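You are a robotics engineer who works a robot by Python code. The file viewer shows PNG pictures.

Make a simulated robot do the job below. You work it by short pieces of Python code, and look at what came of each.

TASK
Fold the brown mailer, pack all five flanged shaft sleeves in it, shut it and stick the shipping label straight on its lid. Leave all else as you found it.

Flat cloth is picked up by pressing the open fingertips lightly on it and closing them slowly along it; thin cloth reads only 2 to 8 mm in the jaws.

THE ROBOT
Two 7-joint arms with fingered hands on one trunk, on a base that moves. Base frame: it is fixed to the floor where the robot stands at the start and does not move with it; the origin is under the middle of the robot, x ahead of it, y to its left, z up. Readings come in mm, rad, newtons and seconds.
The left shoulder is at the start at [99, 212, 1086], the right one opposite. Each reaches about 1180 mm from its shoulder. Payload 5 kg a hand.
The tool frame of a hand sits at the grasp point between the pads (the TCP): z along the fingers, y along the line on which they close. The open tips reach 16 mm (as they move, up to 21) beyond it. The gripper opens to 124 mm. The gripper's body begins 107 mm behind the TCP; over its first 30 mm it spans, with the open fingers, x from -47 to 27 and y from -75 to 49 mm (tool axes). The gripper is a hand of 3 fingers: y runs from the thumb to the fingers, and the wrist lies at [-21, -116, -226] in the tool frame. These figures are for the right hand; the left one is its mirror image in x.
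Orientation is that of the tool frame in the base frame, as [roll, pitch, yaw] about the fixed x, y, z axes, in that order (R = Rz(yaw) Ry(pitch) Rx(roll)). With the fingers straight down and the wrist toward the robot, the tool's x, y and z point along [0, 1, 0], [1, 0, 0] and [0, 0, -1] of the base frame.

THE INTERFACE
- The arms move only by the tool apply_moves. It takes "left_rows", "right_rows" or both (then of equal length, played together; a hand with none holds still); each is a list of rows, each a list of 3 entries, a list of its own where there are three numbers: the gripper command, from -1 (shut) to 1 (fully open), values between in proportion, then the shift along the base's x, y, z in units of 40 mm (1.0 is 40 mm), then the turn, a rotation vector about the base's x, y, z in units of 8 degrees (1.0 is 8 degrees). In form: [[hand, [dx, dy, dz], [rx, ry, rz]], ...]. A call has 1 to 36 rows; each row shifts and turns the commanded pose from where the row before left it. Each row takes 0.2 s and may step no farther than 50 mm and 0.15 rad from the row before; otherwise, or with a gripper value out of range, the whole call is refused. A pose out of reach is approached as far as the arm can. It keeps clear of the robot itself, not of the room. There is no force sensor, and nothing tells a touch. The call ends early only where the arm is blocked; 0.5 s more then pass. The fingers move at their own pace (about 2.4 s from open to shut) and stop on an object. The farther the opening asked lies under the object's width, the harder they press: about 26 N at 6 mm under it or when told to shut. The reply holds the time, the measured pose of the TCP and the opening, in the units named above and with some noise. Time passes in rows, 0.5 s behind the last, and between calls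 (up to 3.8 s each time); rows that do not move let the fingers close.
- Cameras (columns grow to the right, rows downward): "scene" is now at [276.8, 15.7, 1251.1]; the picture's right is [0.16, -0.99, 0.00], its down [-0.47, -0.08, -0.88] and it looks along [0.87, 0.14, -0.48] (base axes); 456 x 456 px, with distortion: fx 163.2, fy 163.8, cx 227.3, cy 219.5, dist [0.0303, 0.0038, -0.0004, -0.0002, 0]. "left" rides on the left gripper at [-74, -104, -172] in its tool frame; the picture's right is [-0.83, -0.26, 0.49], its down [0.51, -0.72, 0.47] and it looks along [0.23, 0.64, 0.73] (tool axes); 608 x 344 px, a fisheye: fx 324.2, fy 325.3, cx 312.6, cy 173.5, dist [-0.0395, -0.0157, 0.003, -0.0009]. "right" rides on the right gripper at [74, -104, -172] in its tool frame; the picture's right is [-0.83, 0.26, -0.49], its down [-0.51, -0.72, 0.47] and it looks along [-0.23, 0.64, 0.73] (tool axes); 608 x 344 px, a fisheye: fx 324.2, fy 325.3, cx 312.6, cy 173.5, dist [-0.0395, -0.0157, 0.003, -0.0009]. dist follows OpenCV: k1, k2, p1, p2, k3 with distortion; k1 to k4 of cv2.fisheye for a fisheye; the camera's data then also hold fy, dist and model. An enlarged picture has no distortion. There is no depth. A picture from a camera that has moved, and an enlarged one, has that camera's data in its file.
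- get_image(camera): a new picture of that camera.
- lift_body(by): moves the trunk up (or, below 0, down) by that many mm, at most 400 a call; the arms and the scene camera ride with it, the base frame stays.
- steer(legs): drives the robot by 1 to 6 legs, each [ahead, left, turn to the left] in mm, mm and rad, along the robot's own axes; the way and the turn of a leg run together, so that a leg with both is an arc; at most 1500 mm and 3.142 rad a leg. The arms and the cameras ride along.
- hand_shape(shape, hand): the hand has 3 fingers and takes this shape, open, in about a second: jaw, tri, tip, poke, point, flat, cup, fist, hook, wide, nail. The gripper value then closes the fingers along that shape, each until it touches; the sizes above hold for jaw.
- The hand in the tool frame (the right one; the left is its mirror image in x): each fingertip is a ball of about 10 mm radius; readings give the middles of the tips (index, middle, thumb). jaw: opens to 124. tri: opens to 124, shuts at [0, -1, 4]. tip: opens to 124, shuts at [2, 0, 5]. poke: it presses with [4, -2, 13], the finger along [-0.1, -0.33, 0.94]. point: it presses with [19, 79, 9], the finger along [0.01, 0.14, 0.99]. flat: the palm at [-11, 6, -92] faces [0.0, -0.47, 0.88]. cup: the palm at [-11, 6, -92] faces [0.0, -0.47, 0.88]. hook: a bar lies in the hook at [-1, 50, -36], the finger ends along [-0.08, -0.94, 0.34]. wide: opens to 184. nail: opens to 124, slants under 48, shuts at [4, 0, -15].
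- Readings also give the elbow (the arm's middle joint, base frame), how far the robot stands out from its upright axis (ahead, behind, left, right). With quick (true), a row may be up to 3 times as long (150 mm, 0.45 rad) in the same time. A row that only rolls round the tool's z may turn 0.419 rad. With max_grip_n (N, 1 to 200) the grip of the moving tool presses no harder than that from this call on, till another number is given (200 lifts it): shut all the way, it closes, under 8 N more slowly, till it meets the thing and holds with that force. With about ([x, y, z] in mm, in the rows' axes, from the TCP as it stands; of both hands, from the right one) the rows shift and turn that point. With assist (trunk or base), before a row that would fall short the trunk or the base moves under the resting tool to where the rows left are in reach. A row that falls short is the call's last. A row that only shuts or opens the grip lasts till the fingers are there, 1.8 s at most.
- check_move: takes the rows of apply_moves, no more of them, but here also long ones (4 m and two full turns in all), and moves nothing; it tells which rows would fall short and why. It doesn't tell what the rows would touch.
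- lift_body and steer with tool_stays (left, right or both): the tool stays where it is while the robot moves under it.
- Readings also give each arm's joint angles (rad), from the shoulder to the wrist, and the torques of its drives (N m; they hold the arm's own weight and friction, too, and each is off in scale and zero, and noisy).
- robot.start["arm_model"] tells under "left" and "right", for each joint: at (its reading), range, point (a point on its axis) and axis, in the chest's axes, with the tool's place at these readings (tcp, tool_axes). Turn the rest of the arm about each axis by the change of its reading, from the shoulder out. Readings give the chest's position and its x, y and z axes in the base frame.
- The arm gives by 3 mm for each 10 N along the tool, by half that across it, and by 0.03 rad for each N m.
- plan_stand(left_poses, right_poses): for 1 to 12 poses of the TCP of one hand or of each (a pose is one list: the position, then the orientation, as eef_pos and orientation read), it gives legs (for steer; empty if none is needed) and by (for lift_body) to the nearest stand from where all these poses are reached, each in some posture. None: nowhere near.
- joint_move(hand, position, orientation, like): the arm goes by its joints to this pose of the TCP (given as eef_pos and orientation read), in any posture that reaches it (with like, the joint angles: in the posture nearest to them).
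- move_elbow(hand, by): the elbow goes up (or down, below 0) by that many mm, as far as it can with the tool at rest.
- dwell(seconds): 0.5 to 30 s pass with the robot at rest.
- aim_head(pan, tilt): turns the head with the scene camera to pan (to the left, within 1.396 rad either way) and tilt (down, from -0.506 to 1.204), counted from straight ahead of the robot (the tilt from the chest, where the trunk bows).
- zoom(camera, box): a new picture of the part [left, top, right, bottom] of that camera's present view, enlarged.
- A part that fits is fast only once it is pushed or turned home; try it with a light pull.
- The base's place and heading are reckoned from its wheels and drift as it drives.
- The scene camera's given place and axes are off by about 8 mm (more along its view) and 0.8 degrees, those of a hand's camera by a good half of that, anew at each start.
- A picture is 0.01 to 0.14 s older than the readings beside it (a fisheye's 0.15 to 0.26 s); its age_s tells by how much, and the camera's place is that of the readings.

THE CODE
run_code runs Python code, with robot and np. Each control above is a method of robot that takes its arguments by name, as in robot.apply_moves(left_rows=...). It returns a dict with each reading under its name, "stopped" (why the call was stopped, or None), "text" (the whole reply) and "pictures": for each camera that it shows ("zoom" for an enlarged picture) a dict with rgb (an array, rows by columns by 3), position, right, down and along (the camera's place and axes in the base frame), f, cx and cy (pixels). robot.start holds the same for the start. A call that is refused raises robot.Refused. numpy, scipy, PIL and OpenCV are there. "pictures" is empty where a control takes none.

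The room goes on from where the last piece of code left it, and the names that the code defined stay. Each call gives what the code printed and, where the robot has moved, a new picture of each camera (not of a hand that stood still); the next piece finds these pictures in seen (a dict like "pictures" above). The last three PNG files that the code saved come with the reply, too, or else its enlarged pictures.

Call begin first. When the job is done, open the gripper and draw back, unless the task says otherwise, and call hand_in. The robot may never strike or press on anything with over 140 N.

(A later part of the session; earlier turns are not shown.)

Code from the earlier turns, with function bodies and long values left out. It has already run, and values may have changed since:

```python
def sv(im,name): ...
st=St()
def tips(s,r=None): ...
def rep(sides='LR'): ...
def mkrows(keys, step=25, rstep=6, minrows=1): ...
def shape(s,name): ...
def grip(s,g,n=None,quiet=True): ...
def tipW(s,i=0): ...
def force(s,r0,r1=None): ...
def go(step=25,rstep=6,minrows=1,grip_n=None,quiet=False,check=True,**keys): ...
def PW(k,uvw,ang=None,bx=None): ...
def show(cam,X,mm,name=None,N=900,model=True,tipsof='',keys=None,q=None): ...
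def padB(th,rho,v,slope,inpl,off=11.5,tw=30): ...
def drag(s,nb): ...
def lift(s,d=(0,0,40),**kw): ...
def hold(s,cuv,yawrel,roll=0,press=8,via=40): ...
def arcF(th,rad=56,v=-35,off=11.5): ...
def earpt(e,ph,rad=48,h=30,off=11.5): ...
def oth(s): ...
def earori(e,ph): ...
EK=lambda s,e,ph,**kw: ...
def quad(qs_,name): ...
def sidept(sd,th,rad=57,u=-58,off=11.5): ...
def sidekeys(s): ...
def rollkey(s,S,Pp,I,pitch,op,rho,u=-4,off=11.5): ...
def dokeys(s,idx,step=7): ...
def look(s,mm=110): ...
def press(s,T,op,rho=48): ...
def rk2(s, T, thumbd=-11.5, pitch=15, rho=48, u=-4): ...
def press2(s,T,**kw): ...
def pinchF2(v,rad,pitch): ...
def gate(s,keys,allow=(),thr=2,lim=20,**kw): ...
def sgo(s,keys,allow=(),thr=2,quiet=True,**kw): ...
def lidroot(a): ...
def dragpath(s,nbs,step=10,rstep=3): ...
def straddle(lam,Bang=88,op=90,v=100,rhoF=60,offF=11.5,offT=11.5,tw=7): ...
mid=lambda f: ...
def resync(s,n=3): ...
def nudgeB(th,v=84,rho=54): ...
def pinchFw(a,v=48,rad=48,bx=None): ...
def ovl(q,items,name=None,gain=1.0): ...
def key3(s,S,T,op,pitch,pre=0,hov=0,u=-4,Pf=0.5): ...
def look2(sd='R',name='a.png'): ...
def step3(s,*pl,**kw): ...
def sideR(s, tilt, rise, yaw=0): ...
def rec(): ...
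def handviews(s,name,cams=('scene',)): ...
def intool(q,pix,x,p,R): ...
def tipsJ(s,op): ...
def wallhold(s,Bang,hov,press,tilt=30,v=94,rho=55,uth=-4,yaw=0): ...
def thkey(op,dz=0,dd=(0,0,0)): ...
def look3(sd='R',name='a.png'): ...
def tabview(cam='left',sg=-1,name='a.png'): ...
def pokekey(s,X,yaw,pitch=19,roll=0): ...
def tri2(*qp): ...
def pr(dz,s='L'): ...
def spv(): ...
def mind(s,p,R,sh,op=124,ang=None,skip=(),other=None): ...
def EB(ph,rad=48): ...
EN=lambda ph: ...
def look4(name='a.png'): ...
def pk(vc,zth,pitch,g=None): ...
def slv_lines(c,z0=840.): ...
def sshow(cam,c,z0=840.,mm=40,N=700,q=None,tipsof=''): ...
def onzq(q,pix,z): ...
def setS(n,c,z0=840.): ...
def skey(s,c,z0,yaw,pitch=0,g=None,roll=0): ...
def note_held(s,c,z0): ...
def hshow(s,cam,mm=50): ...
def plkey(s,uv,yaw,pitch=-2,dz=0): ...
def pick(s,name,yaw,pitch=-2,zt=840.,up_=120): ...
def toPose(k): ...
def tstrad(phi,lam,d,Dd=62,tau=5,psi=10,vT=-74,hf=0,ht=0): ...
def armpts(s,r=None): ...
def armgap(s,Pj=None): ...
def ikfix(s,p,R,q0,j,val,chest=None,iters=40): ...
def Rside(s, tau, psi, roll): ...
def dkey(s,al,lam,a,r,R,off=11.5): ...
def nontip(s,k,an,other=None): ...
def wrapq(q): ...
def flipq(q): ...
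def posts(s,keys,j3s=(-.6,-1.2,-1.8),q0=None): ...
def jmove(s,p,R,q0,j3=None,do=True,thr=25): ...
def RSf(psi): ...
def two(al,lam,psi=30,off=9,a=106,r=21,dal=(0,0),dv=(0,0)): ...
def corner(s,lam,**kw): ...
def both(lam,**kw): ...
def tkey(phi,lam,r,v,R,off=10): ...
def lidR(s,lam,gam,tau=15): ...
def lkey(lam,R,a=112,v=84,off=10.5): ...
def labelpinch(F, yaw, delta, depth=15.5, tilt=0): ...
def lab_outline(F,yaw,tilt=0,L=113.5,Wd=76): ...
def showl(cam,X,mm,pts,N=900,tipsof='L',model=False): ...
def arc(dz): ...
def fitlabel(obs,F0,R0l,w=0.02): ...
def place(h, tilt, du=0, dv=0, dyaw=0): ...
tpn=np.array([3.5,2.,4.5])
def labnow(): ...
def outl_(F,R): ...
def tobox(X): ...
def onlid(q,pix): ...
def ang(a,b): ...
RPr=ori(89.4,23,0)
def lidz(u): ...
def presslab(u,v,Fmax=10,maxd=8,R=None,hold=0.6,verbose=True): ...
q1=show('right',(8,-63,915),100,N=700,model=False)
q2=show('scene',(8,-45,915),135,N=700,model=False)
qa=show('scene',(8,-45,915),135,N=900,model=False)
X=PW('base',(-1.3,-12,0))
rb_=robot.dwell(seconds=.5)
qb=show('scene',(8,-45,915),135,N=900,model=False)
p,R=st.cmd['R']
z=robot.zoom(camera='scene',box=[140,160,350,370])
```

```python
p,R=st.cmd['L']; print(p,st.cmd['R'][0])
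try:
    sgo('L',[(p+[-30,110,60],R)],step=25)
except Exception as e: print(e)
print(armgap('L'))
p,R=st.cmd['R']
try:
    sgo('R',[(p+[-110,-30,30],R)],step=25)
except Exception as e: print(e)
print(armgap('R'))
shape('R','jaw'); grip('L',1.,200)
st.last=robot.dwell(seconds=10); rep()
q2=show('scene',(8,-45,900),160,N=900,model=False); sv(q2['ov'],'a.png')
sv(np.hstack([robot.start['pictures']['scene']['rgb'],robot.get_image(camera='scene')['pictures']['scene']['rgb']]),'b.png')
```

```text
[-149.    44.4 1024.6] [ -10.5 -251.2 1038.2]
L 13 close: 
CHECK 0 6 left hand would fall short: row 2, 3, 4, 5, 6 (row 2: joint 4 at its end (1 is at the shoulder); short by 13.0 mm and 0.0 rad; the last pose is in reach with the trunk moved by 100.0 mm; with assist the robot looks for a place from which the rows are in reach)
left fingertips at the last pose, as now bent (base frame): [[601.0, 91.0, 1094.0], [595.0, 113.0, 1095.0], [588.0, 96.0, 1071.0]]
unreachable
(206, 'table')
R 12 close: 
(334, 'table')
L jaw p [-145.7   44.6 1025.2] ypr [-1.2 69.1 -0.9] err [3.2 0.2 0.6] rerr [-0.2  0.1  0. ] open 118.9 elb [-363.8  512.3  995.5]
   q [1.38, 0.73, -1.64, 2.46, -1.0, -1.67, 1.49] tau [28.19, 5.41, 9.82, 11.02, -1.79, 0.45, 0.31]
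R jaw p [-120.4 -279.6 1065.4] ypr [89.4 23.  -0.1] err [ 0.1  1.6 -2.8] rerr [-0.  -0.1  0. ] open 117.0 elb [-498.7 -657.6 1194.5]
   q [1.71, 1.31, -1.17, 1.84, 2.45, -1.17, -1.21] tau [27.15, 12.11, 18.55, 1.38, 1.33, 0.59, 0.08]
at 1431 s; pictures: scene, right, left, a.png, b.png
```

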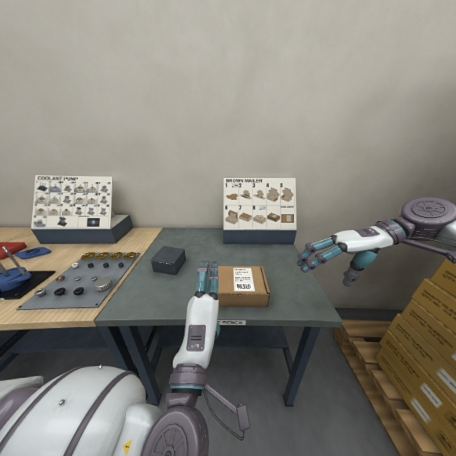

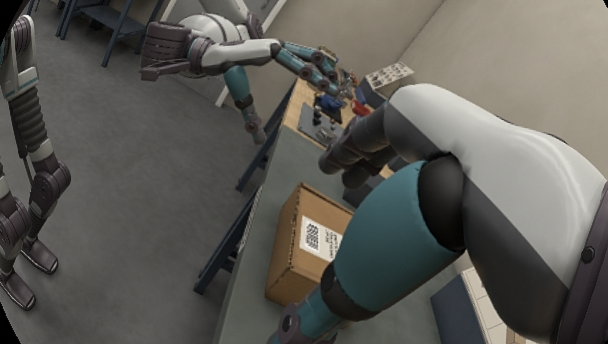

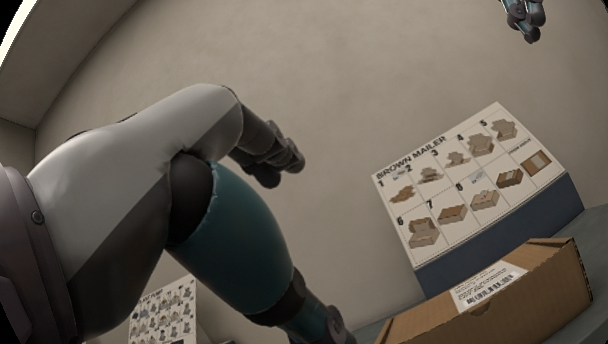

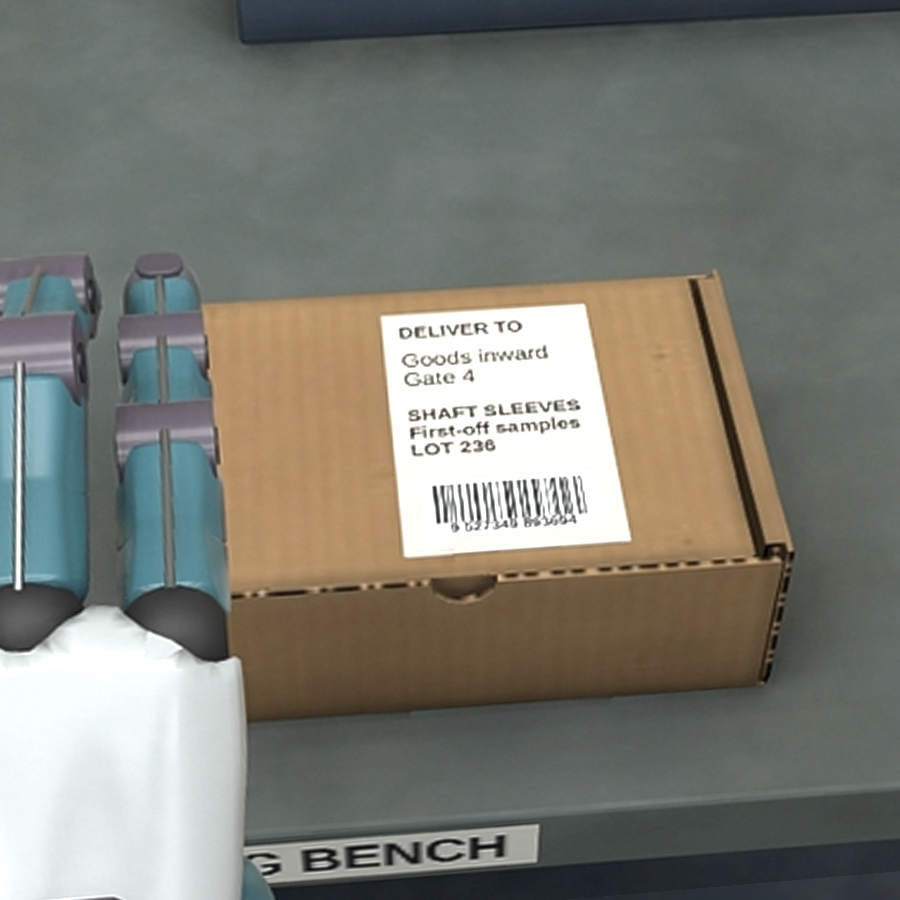

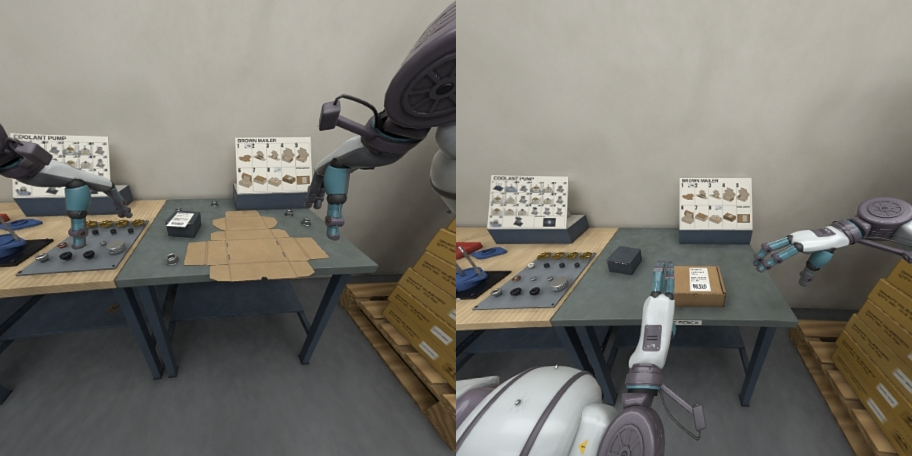

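```python
print(st.last['text'])
p,R=st.cmd['L']
for d in [(0,0,80),(10,0,100),(20,-20,120),(30,60,120)]:
    rows,poses=mkrows({'L':[(p+np.array(d,float),R)]},25,6)
    print(d,robot.check_move(left_rows=rows['L'])['text'][:140])
```

```text
time_s: 1428.3
left_eef_pos: [646.8, -2.7, 1025.2]
left_orientation: [1.936, 0.015, 1.793]
left_opening: 118.9
left_shape: jaw
left_fingertips: [[-9.7, 71.0, 3.8], [15.8, 71.6, 4.7], [0.5, -72.7, 1.9]]
left_joint angles: [1.382, 0.735, -1.637, 2.456, -1.005, -1.672, 1.492]
left_joint torques: [28.19, 5.41, 9.82, 11.02, -1.79, 0.45, 0.31]
left_elbow: [322.8, 398.9, 995.5]
right_eef_pos: [749.3, -311.3, 1065.4]
right_orientation: [2.741, 0.001, -2.909]
right_opening: 117.0
right_shape: jaw
right_fingertips: [[7.5, 70.4, 4.2], [-15.9, 70.9, 4.9], [0.3, -73.3, 3.0]]
right_joint angles: [1.707, 1.312, -1.168, 1.843, 2.454, -1.173, -1.211]
right_joint torques: [27.15, 12.11, 18.55, 1.38, 1.33, 0.59, 0.08]
right_elbow: [472.9, -769.1, 1194.5]
trunk travel left (down, up): [-425.0, 138.0]
robot x, y, heading: [95.6, -182.5, 0.245]
stands out: [684.0, 261.0, 583.0, 749.0]
chest position: [145.9, -168.4, 1240.9]
chest axes: [[0.858, 0.2167, -0.4657], [-0.2448, 0.9696, 0.0], [0.4515, 0.114, 0.8849]]
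head pan, tilt: [-0.002, 0.452]
(0, 0, 80) left hand would fall short: row 3, 4 (row 3: joint 4 at its end (1 is at the shoulder); short by 20.0 mm and 0.0 rad; the last pose is in re
(10, 0, 100) left hand would fall short: row 3, 4, 5 (row 3: joint 4 at its end (1 is at the shoulder); short by 15.0 mm and 0.0 rad; the last pose is in
(20, -20, 120) left hand would fall short: row 3, 4, 5 (row 3: joint 4 at its end (1 is at the shoulder); short by 9.0 mm and 0.0 rad; the last pose is in 
(30, 60, 120) left hand would fall short: row 3, 4, 5, 6 (row 3: joint 4 at its end (1 is at the shoulder); short by 23.0 mm and 0.0 rad; the last pose is
at 1434 s; pictures: scene
```

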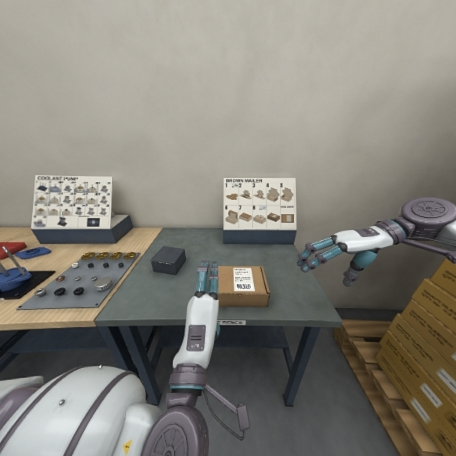

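```python
r=robot.lift_body(by=100); st.last=r; print(r['stopped']); resync('L',1); resync('R',1); rep()
print('left tips',np.round(tips('L')),'right tips',np.round(tips('R')))
q2=show('scene',(8,-45,900),170,N=800,model=False); q1=show('right',(8,-45,900),170,N=800,model=False); q3=show('left',(8,-45,900),170,N=800,model=False)
sv(q2['ov'],'a.png'); sv(q1['ov'],'b.png'); sv(q3['ov'],'c.png')
```

```text
None
L jaw p [-147.    44.3 1124. ] ypr [-1.2 69.1 -1. ] err [-0.2 -0.   0.3] rerr [-0. -0.  0.] open 118.9 elb [-616.   409.   905.9]
   q [0.39, 0.46, -0.77, 2.38, -1.09, -0.96, 1.16] tau [18.02, 3.74, 5.38, 14.99, -1.33, 1.11, 0.34]
R jaw p [-121.2 -280.  1166.9] ypr [89.5 23.   0.2] err [0. 0. 0.] rerr [-0. -0. -0.] open 116.9 elb [-493.8 -609.3 1171.8]
   q [1.0, 1.03, -0.46, 1.74, 2.14, -1.44, -1.02] tau [30.28, 23.32, 16.53, 6.05, 1.41, 0.99, 0.11]
left tips [[-118.   35. 1189.]
 [-117.   61. 1189.]
 [-171.   44. 1055.]] right tips [[-128. -213. 1191.]
 [-105. -213. 1190.]
 [-123. -346. 1136.]]
at 1443 s; pictures: scene, right, left, a.png, b.png, c.png
```

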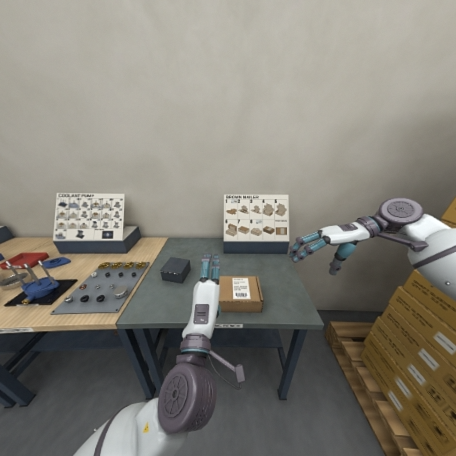

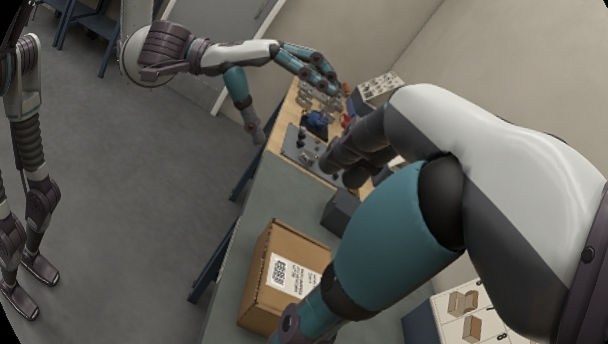

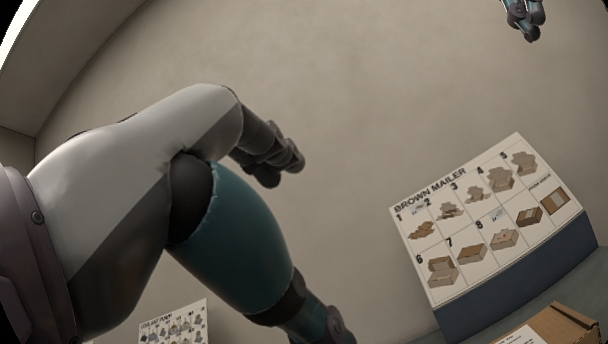

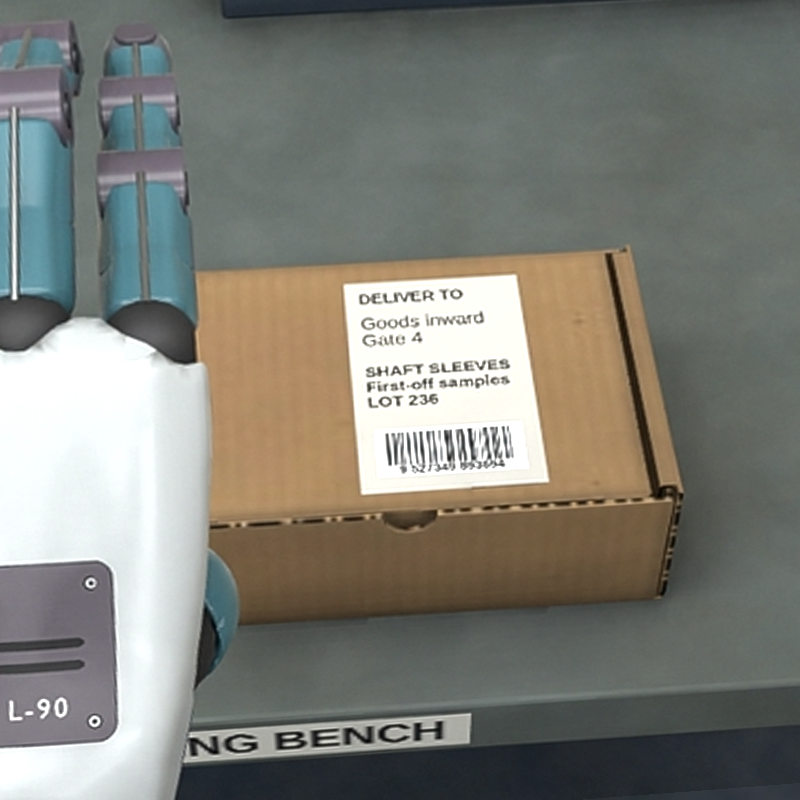

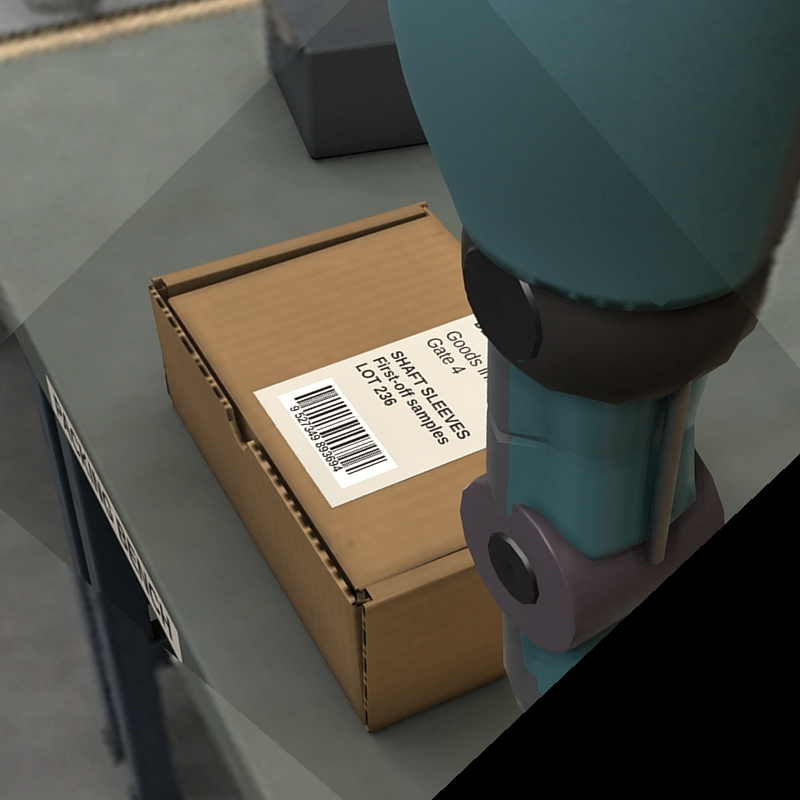

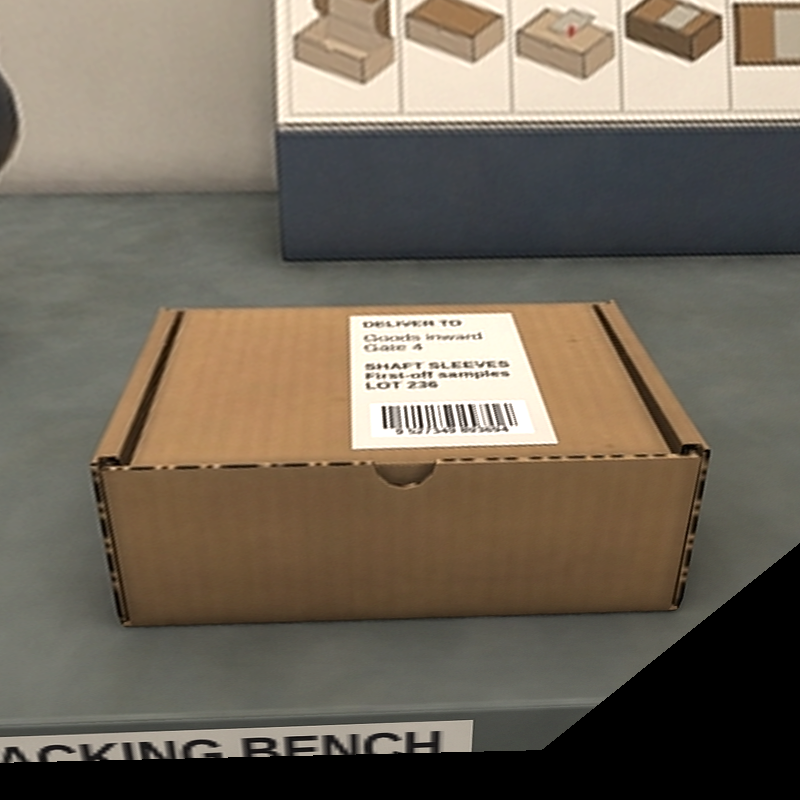

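Request:
hand_in()

```text
Handed in.
```

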